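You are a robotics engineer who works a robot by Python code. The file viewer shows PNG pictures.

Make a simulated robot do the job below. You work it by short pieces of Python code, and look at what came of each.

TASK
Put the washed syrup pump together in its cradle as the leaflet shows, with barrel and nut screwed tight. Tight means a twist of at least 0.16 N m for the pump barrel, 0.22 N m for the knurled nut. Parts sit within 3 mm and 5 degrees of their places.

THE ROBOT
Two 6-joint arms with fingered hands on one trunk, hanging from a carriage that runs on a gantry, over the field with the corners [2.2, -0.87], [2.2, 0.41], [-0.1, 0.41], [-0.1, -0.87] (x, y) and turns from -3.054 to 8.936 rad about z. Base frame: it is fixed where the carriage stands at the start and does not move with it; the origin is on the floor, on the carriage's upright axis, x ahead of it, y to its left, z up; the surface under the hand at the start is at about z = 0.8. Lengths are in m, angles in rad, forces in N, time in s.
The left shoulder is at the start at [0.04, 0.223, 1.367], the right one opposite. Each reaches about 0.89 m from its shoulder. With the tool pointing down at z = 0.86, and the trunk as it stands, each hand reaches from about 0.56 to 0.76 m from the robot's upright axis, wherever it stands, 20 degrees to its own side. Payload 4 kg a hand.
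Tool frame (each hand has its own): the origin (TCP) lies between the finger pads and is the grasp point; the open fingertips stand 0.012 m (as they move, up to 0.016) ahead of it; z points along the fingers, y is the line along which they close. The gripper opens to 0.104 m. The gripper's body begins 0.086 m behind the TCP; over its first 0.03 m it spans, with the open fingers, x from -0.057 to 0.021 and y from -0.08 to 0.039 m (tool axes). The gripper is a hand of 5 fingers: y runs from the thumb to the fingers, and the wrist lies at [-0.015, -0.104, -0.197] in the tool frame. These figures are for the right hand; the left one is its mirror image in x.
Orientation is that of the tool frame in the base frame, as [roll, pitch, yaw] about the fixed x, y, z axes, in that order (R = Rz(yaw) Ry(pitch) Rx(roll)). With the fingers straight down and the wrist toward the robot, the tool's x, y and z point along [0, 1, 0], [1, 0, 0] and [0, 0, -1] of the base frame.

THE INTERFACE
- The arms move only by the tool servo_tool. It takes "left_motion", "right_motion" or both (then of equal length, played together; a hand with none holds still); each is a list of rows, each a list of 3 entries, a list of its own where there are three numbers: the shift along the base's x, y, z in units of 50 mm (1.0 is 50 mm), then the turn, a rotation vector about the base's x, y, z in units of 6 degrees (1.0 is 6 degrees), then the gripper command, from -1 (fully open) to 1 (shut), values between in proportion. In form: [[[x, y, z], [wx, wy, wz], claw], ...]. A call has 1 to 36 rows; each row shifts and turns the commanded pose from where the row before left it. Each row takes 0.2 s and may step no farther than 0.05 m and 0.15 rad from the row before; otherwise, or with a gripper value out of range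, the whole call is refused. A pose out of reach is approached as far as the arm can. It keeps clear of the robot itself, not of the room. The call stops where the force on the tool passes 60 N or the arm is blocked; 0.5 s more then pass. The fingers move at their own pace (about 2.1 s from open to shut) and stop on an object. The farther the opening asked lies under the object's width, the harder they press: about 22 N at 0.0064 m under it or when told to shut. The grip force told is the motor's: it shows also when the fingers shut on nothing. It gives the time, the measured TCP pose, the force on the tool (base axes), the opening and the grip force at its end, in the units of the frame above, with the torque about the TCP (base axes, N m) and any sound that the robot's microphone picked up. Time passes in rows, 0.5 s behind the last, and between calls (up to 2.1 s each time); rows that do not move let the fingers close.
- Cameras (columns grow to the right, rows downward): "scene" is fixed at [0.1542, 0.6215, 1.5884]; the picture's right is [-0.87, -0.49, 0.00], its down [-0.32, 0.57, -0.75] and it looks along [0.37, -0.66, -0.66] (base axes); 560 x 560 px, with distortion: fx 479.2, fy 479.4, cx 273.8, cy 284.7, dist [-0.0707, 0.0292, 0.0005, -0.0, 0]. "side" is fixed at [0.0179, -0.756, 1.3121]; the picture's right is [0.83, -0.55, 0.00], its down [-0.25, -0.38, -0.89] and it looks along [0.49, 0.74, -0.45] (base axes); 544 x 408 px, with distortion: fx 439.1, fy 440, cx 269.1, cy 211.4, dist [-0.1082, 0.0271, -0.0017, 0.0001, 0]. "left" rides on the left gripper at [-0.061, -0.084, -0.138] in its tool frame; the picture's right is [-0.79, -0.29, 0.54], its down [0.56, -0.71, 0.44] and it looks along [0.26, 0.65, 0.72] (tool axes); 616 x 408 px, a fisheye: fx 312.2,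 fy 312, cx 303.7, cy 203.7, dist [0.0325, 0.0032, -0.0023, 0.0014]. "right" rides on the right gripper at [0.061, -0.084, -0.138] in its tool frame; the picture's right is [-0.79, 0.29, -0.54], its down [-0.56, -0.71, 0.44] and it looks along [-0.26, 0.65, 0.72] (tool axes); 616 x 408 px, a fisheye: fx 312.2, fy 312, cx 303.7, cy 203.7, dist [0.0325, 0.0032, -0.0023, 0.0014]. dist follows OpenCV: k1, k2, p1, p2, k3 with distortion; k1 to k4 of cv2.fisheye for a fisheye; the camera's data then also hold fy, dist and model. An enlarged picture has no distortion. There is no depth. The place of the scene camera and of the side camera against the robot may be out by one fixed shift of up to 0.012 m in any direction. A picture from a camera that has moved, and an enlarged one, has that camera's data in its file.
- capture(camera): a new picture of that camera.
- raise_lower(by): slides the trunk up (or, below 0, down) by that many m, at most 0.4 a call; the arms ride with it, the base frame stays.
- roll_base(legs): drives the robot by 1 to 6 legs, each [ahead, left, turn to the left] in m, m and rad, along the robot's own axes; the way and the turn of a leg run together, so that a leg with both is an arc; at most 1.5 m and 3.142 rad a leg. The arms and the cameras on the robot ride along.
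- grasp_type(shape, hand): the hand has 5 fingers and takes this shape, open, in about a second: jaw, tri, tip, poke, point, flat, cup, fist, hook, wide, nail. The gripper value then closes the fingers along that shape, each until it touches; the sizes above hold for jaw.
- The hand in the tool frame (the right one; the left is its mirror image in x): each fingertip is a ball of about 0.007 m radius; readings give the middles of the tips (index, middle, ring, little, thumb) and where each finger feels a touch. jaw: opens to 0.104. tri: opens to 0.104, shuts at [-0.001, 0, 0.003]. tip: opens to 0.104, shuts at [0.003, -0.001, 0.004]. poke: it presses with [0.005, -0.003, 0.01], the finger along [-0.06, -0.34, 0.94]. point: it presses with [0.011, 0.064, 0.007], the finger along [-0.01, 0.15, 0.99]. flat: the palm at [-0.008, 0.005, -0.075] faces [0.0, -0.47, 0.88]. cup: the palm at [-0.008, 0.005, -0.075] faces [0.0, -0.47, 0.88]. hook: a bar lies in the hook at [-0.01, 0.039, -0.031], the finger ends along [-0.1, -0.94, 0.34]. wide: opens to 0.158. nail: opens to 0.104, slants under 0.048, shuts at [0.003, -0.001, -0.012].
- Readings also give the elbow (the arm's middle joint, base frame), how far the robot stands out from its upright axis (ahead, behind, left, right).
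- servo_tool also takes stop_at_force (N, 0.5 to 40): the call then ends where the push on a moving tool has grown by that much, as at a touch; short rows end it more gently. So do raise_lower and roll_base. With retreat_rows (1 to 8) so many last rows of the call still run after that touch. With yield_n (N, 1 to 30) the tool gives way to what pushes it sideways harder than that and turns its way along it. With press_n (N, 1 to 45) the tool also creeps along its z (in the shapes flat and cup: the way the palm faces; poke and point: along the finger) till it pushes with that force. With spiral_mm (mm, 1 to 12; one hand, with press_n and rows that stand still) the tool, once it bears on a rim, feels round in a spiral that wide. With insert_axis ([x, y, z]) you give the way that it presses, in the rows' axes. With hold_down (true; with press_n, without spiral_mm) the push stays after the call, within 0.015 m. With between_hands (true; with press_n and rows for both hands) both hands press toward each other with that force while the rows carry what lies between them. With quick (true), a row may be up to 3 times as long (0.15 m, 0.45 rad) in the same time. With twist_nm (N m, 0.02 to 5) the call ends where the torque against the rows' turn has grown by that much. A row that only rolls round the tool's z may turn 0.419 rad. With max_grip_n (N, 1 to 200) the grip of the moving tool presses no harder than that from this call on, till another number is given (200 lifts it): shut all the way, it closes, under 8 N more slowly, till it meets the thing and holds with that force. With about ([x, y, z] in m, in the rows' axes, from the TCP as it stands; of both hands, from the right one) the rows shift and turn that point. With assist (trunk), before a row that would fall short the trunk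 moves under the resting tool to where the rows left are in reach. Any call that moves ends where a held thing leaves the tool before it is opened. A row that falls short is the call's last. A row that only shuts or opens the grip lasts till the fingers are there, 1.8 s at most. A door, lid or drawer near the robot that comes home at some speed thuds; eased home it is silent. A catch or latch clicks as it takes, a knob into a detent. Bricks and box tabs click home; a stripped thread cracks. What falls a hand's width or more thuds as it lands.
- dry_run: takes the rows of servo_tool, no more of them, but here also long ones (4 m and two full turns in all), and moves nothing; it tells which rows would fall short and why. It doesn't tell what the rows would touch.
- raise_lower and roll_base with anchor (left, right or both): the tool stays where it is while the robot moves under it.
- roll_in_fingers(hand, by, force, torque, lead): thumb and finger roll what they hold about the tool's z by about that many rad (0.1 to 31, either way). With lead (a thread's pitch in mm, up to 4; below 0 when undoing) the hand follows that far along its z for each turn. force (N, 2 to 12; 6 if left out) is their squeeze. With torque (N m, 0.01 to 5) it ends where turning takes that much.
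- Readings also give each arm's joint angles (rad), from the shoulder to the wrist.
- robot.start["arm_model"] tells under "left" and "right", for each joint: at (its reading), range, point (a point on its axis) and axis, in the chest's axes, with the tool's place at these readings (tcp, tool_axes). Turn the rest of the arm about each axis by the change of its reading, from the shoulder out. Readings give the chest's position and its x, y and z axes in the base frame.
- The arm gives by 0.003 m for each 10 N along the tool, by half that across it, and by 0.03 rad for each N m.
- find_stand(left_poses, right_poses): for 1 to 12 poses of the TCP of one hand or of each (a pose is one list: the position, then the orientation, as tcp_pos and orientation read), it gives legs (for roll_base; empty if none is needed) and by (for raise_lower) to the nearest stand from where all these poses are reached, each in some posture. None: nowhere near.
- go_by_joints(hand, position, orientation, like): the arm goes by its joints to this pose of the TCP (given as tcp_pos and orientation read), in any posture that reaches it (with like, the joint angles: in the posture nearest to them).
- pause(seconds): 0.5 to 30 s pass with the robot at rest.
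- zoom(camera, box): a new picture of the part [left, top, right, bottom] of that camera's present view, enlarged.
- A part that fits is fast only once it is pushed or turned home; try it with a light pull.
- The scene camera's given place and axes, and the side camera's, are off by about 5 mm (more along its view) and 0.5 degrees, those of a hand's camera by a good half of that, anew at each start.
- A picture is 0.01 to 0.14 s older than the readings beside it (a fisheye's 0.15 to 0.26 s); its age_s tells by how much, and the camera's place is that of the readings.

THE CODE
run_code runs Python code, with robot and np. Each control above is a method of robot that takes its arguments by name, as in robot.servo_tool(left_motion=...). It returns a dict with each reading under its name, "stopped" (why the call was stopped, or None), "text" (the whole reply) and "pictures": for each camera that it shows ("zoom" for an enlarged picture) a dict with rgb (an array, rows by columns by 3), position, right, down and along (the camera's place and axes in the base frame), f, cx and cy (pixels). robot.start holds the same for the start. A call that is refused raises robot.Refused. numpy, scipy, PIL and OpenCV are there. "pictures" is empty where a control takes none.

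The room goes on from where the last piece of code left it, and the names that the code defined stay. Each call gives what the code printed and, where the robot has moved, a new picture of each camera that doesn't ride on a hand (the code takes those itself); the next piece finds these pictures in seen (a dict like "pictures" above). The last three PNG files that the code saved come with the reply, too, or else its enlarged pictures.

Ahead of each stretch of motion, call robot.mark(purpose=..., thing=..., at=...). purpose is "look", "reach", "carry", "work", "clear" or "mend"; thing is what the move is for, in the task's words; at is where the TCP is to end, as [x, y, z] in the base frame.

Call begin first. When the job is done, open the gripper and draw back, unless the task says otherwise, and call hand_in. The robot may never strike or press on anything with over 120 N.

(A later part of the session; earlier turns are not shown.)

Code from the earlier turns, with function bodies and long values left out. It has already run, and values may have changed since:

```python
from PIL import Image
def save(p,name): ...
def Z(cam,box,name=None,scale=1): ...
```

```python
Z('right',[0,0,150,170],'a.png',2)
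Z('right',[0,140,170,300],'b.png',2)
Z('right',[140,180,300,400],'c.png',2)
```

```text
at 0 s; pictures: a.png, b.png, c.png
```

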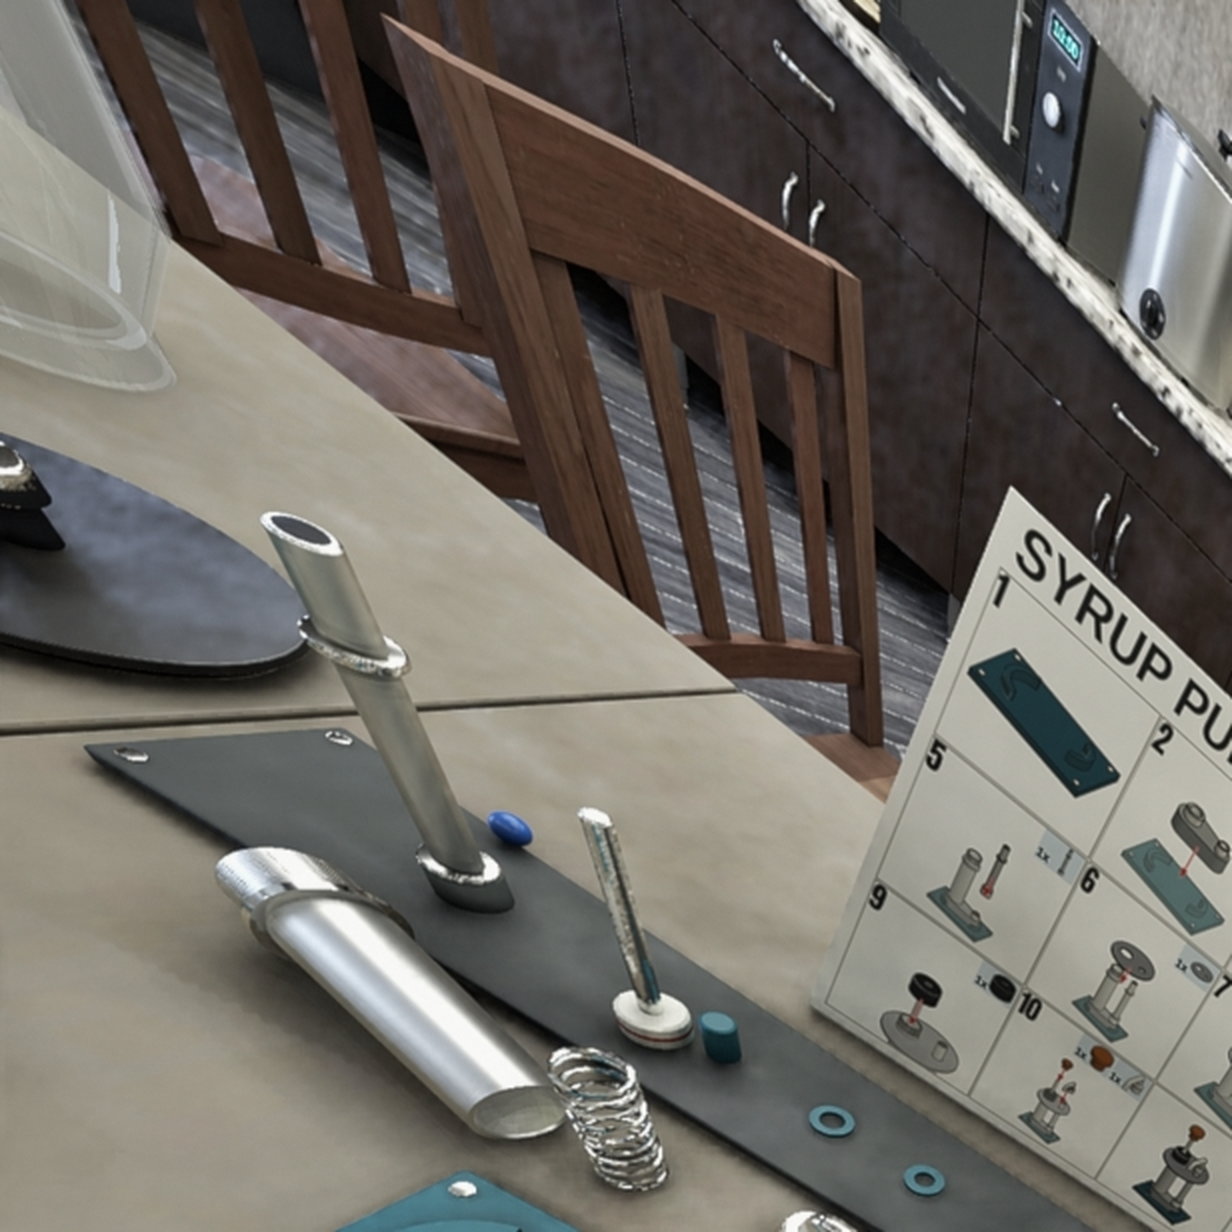

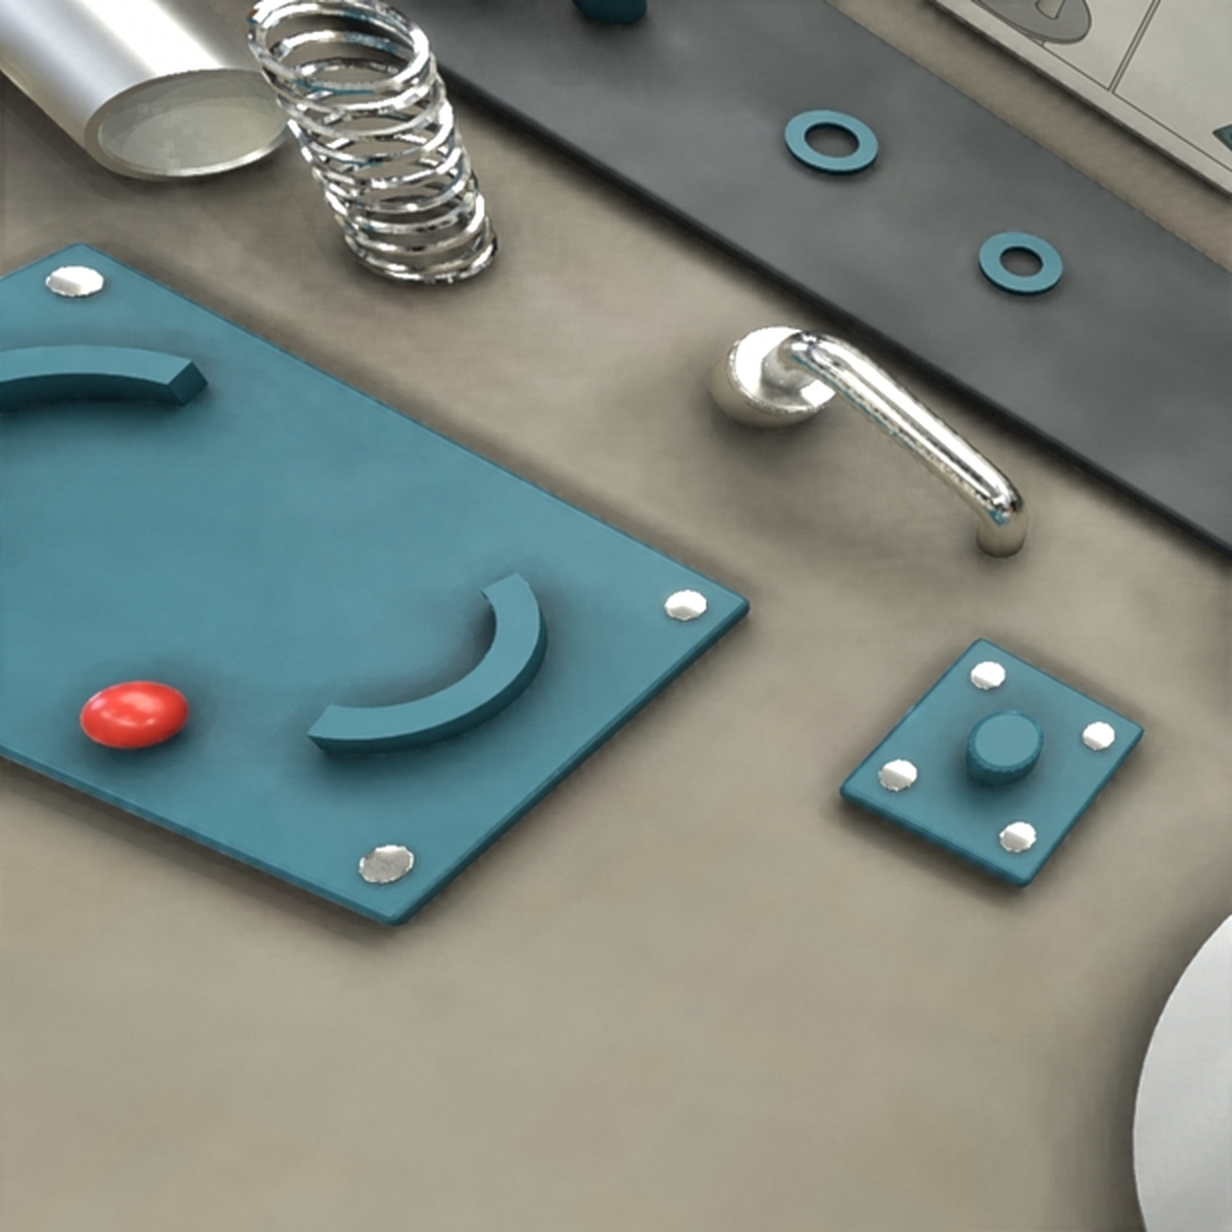

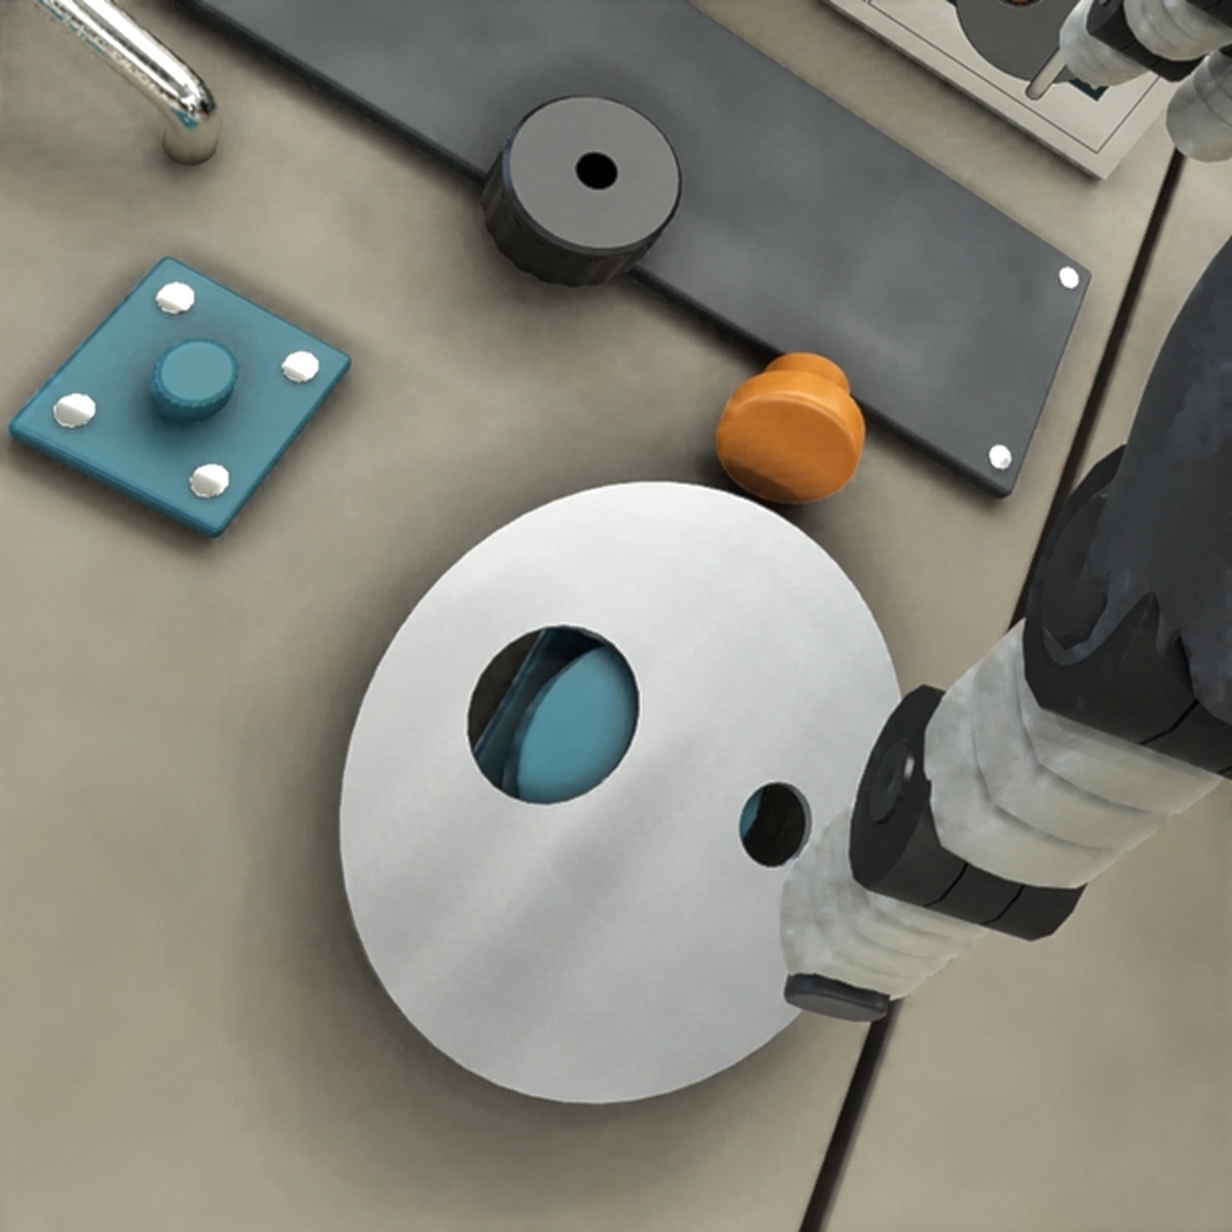

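```python
import time, cv2, pickle
from scipy.spatial.transform import Rotation as Rot
from scipy.optimize import least_squares
from PIL import ImageDraw
np.set_printoptions(precision=4,suppress=True,linewidth=150)
PIC={}
def shot(key,cam,box):
    r=robot.zoom(camera=cam,box=[int(round(b)) for b in box])
    z=dict(r['pictures']['zoom']); z['cam']=cam; z['box']=box
    PIC[key]=z
    return z
r=robot.zoom(camera='scene',box=[275,280,365,370])
print(r.keys()); print(r['text'])
def grid(key,name,scale=2,crop=None,step=50,extra=None):
    z=PIC[key]; im=Image.fromarray(np.asarray(z['rgb']).astype(np.uint8))
    x0,y0=0,0
    if crop: im=im.crop(crop); x0,y0=crop[:2]
    im=im.resize((int(im.width*scale),int(im.height*scale)),Image.BICUBIC)
    d=ImageDraw.Draw(im)
    if step:
        for x in range((x0//step+1)*step,x0+int(im.width/scale),step):
            X=(x-x0+.5)*scale; d.line([X,0,X,8],fill=(255,255,0)); d.text((X+2,8),str(x),fill=(255,255,0))
        for y in range((y0//step+1)*step,y0+int(im.height/scale),step):
            Y=(y-y0+.5)*scale; d.line([0,Y,8,Y],fill=(255,255,0)); d.text((10,Y-5),str(y),fill=(255,255,0))
    if extra:
        for pts,col in extra:
            P=[((p[0]-x0+.5)*scale,(p[1]-y0+.5)*scale) for p in pts]
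            if len(P)==1:
                X,Y=P[0]; d.line([X-5,Y,X+5,Y],fill=col); d.line([X,Y-5,X,Y+5],fill=col)
            else: d.line(P,fill=col,width=1)
    im.save(name); return im
shot('sc_cr','scene',[275,272,365,362]); shot('sd_cr','side',[215,222,340,305]); shot('r_cr','right',[0,140,170,300])
for k in ['sc_cr','sd_cr','r_cr']: print(k,{a:(b if a!='rgb' else b.shape) for a,b in PIC[k].items()})
grid('sc_cr','a.png');grid('sd_cr','b.png');grid('r_cr','c.png')
```

```text
dict_keys(['stopped', 'text', '6.19 times; it has an f, cx and cy of its own', 'pictures'])
6.19 times; it has an f, cx and cy of its own
sc_cr {'position': array([0.1542, 0.6215, 1.5884]), 'right': array([-0.8706, -0.492 ,  0.    ]), 'down': array([-0.3229,  0.5714, -0.7544]), 'along': array([ 0.3712, -0.6568, -0.6564]), 'f': 2969.2, 'cx': -7.5, 'cy': 79.0, 'age_s': 0.133, 'rgb': (560, 560, 3), 'cam': 'scene', 'box': [275, 272, 365, 362]}
sd_cr {'position': array([ 0.0179, -0.756 ,  1.3121]), 'right': array([ 0.8334, -0.5526,  0.    ]), 'down': array([-0.2503, -0.3775, -0.8915]), 'along': array([ 0.4927,  0.743 , -0.453 ]), 'f': 1895.5, 'cx': 235.2, 'cy': -21.7, 'age_s': 0.134, 'rgb': (410, 544, 3), 'cam': 'side', 'box': [215, 222, 340, 305]}
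r_cr {'position': array([ 0.3648, -0.2809,  1.1827]), 'right': array([ 0.2885, -0.788 ,  0.5438]), 'down': array([-0.7055, -0.559 , -0.4356]), 'along': array([ 0.6473, -0.258 , -0.7172]), 'f': 622.7, 'cx': 898.5, 'cy': 257.2, 'age_s': 0.184, 'rgb': (616, 616, 3), 'cam': 'right', 'box': [0, 140, 170, 300]}
at 0 s; pictures: a.png, b.png, c.png
```

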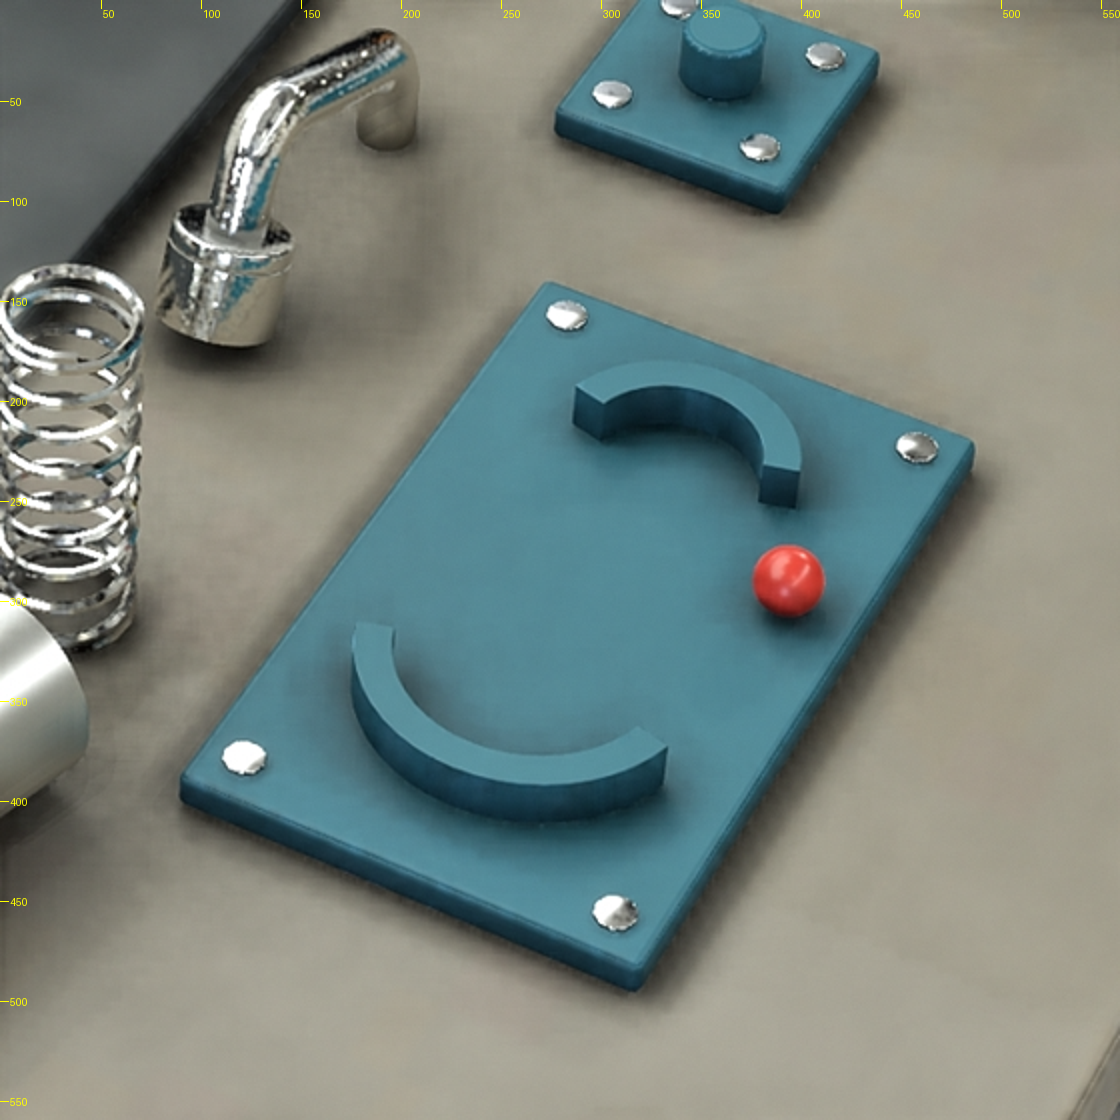

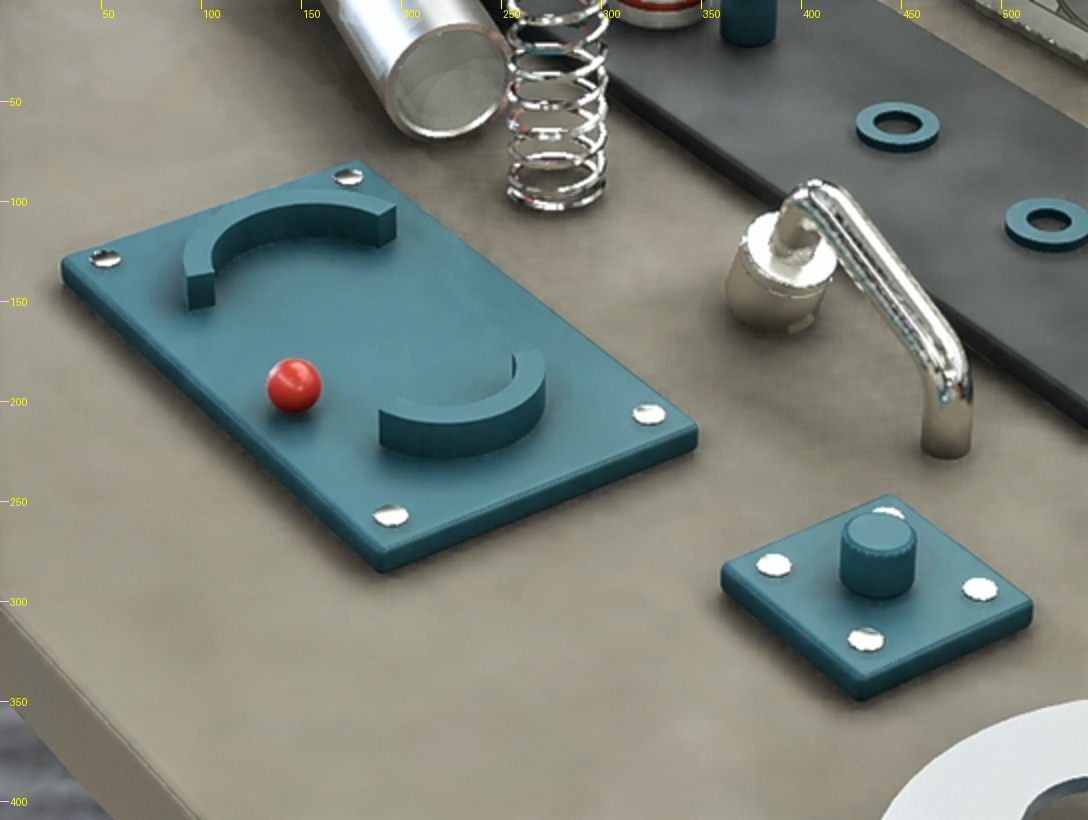

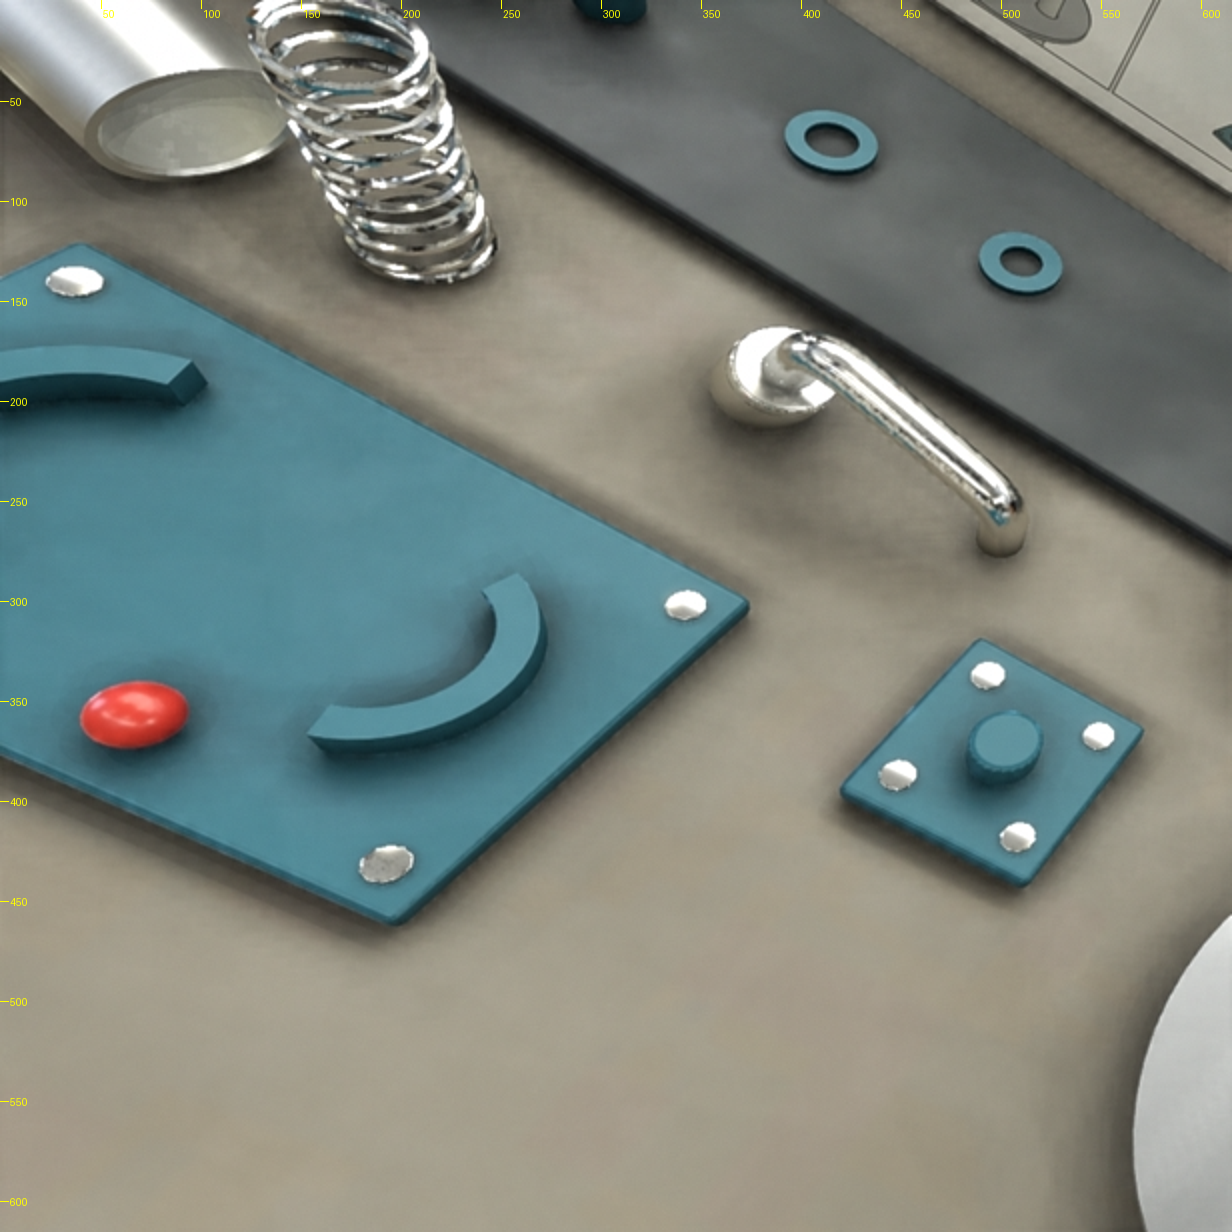

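```python
shot('sc_lid','scene',[295,205,395,305]); shot('sd_lid','side',[305,255,470,360]); shot('r_lid','right',[140,180,310,400])
grid('sc_lid','a.png');grid('sd_lid','b.png');grid('r_lid','c.png')
```

```text
at 0 s; pictures: a.png, b.png, c.png
```

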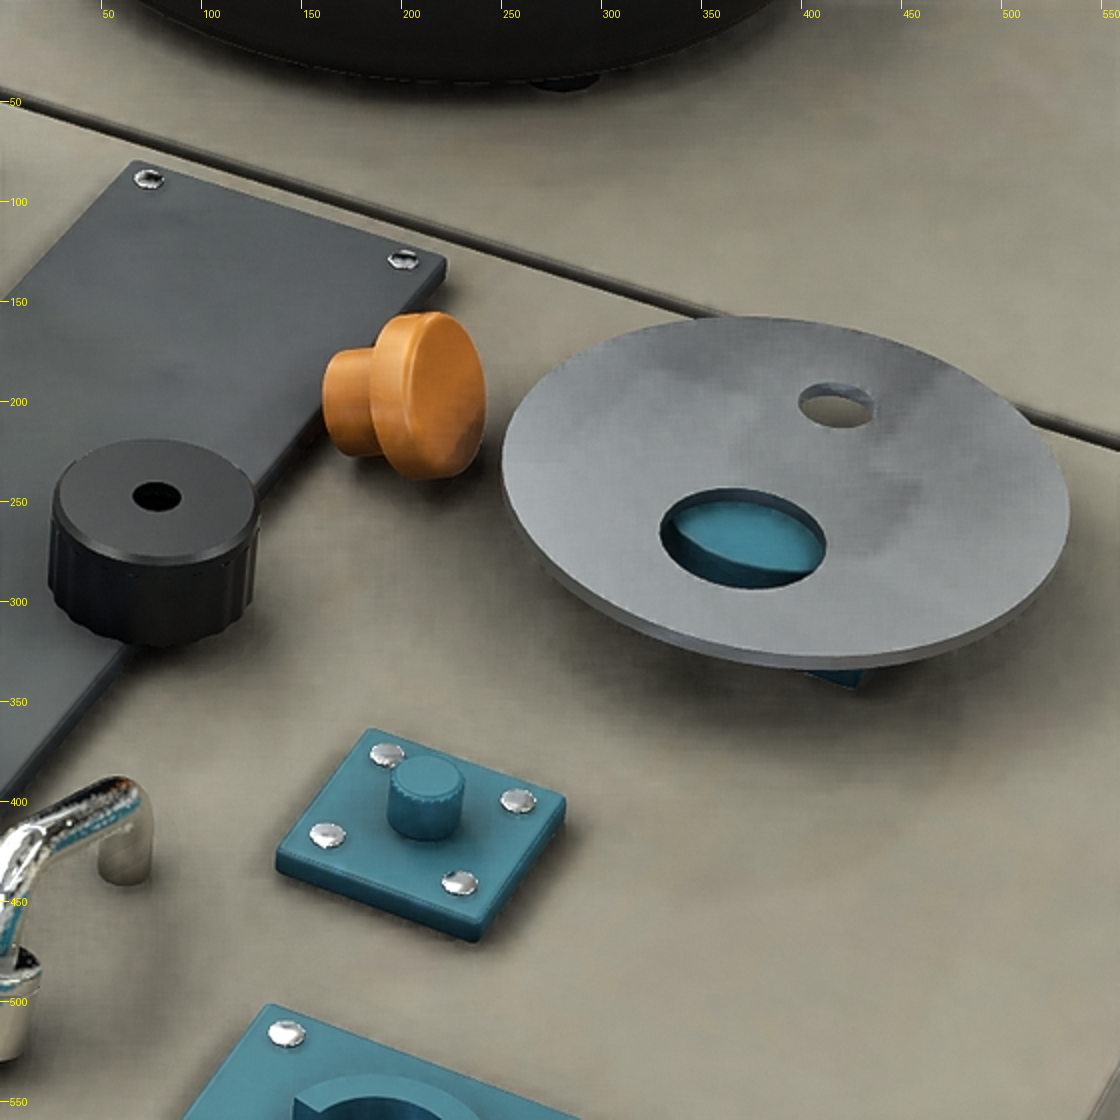

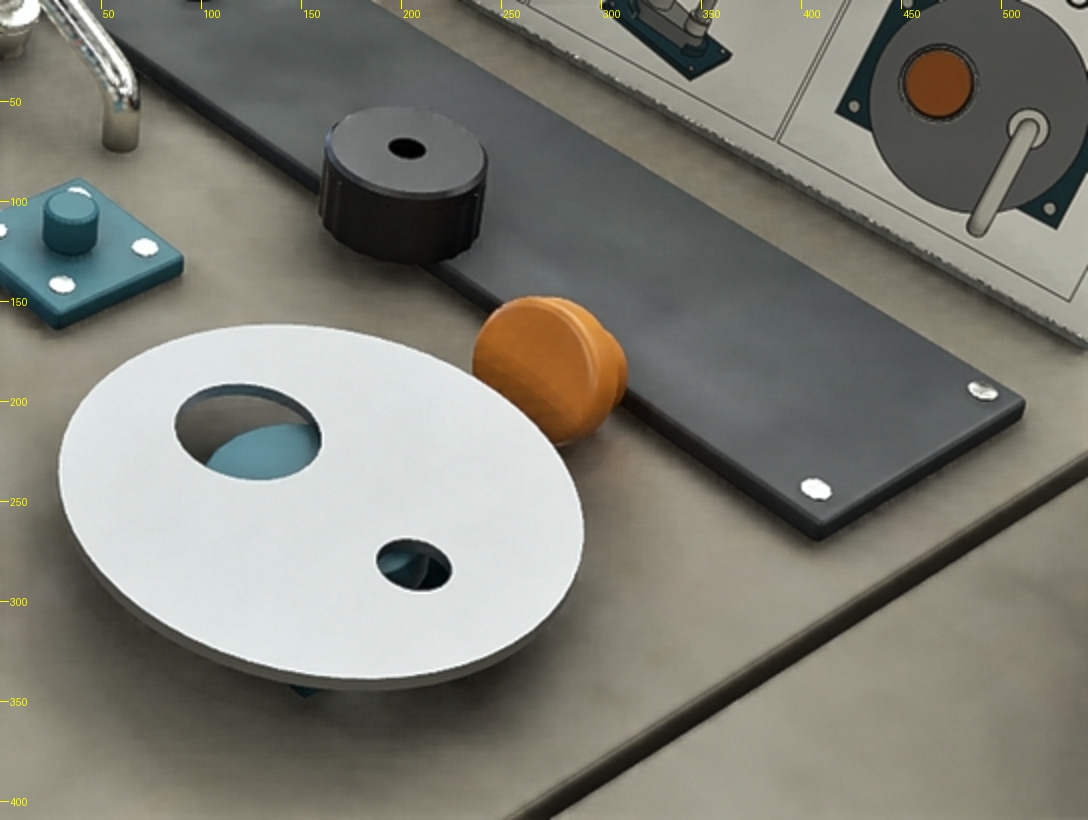

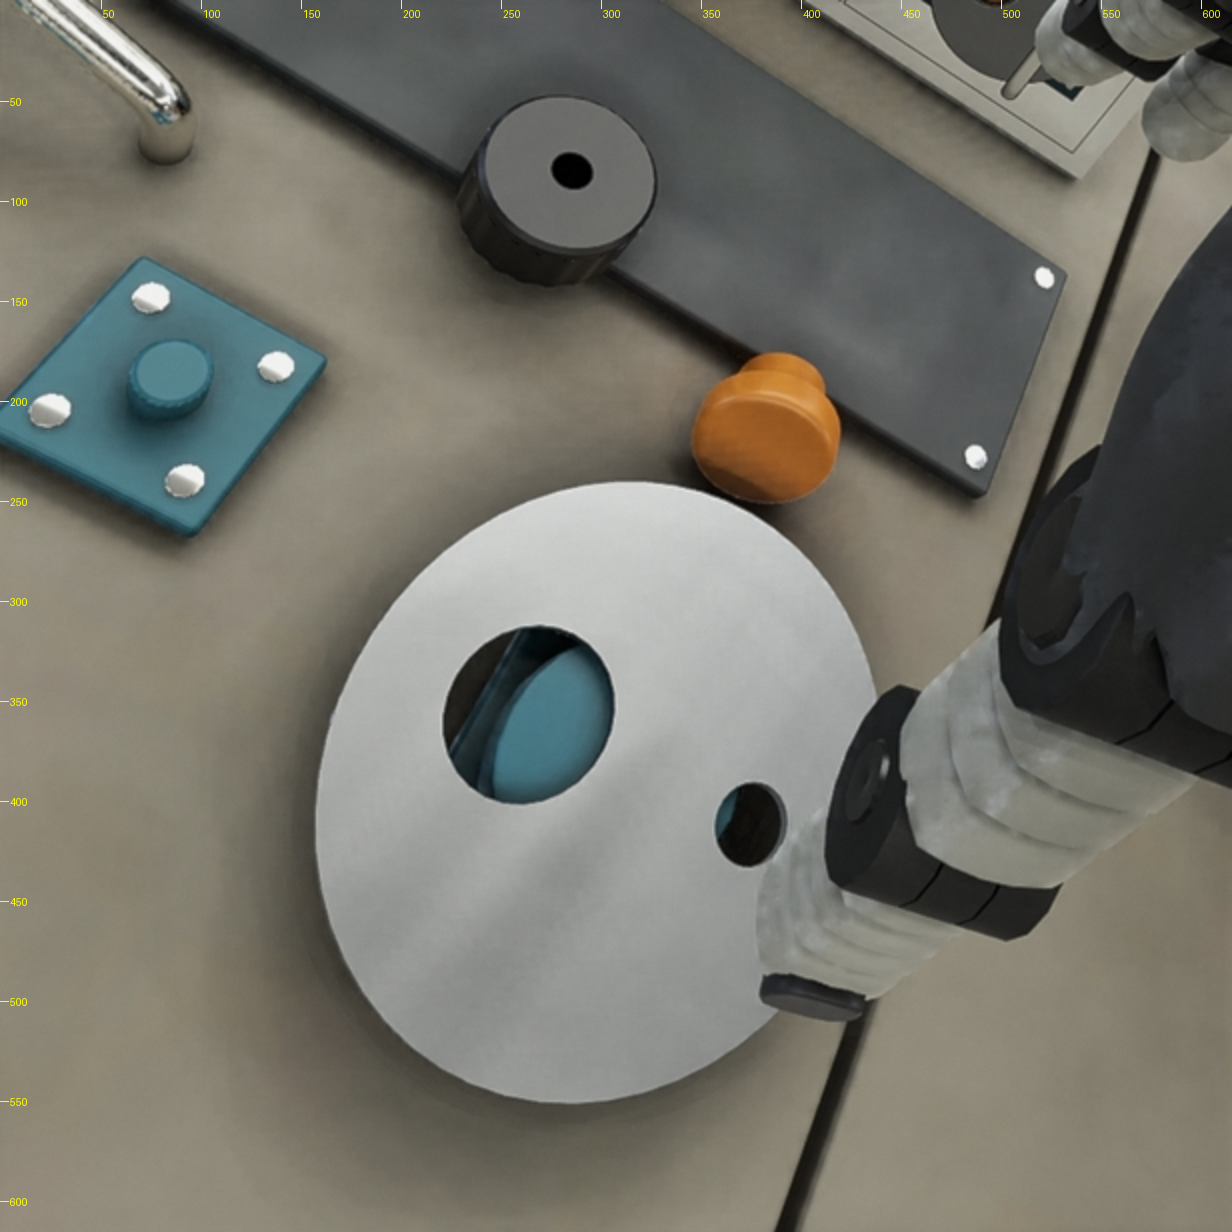

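```python
shot('sc_bar','scene',[190,270,295,375]); shot('sd_bar','side',[222,142,330,245]); shot('r_bar','right',[0,0,110,160])
grid('sc_bar','a.png');grid('sd_bar','b.png');grid('r_bar','c.png')
```

```text
at 0 s; pictures: a.png, b.png, c.png
```

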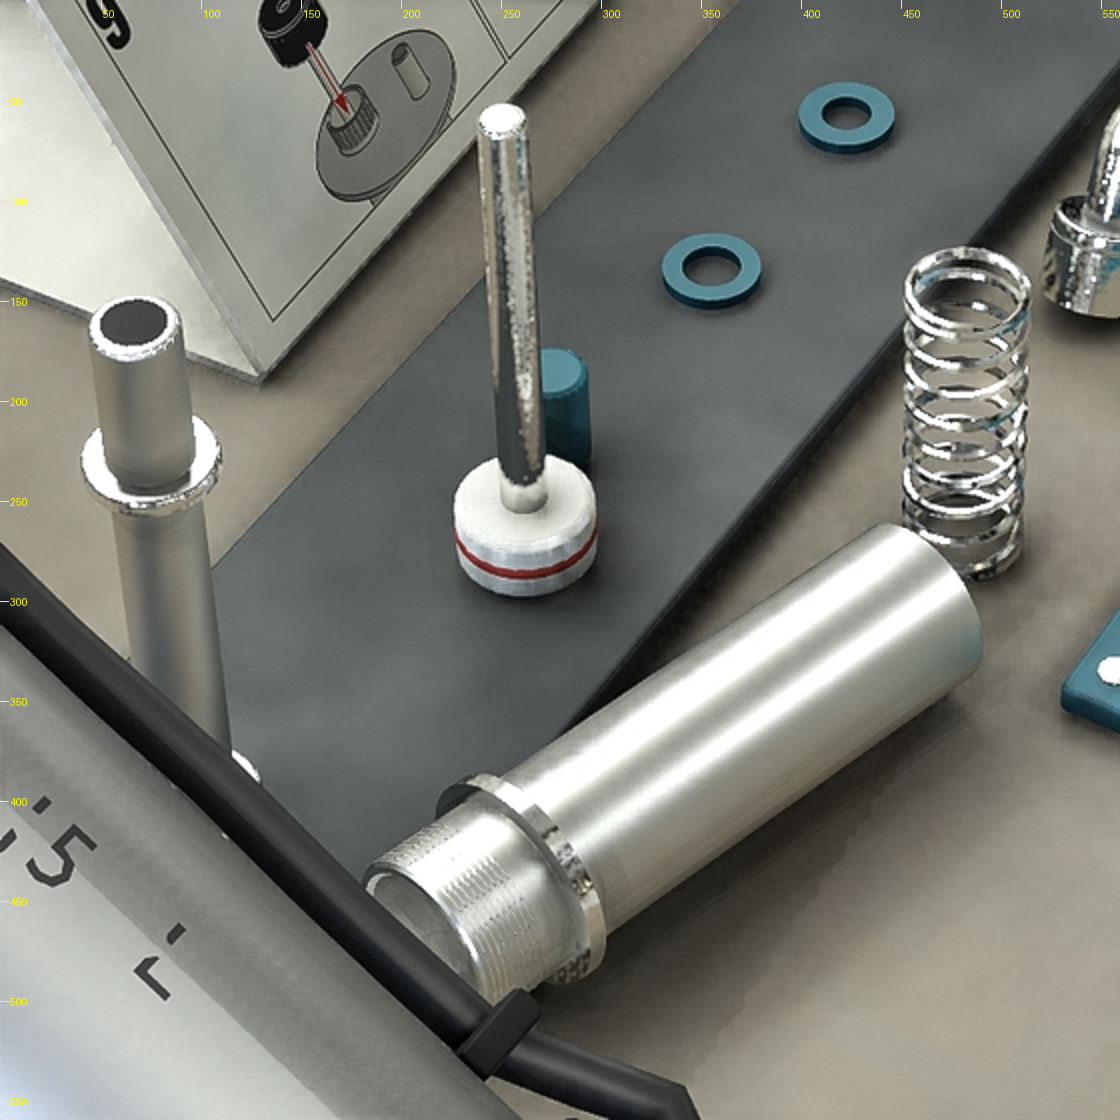

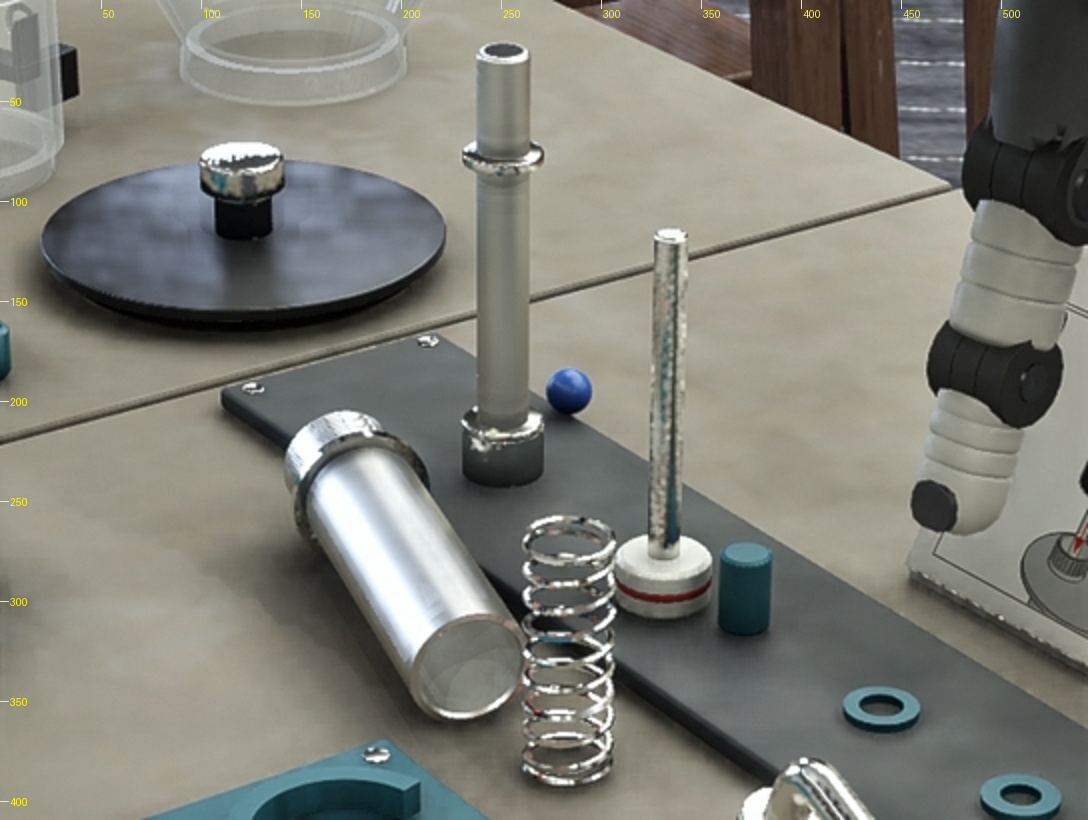

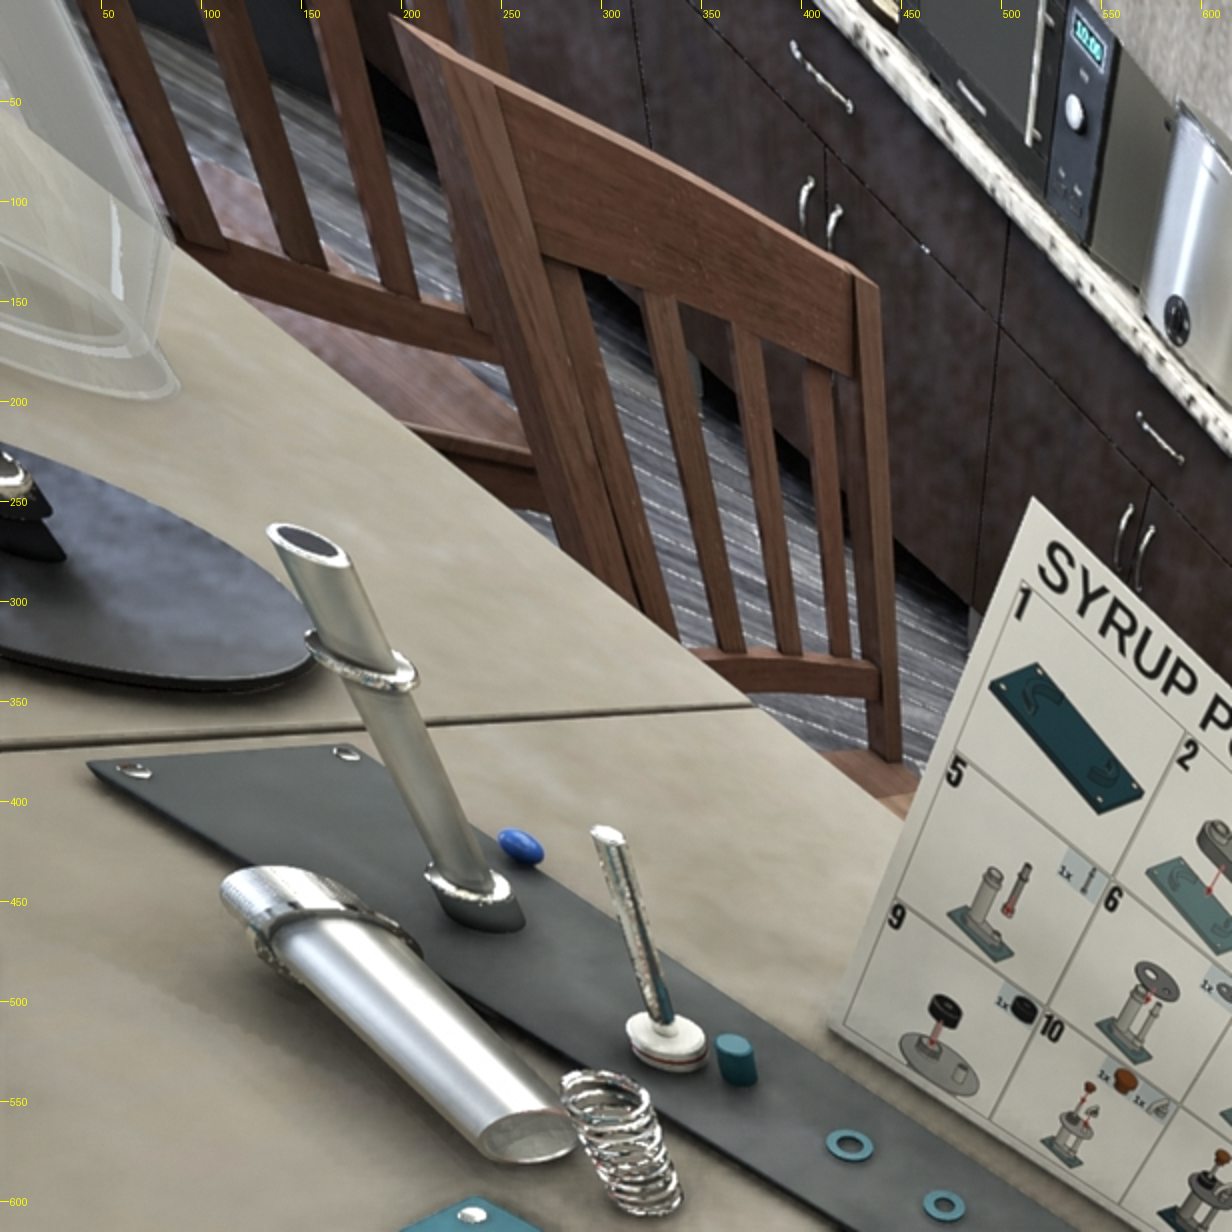

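```python
shot('sc_vb','scene',[255,350,348,443]); shot('sd_vb','side',[160,180,252,250]); shot('l_a','left',[430,120,616,290])
grid('sc_vb','a.png');grid('sd_vb','b.png');grid('l_a','c.png')
```

```text
at 0 s; pictures: a.png, b.png, c.png
```

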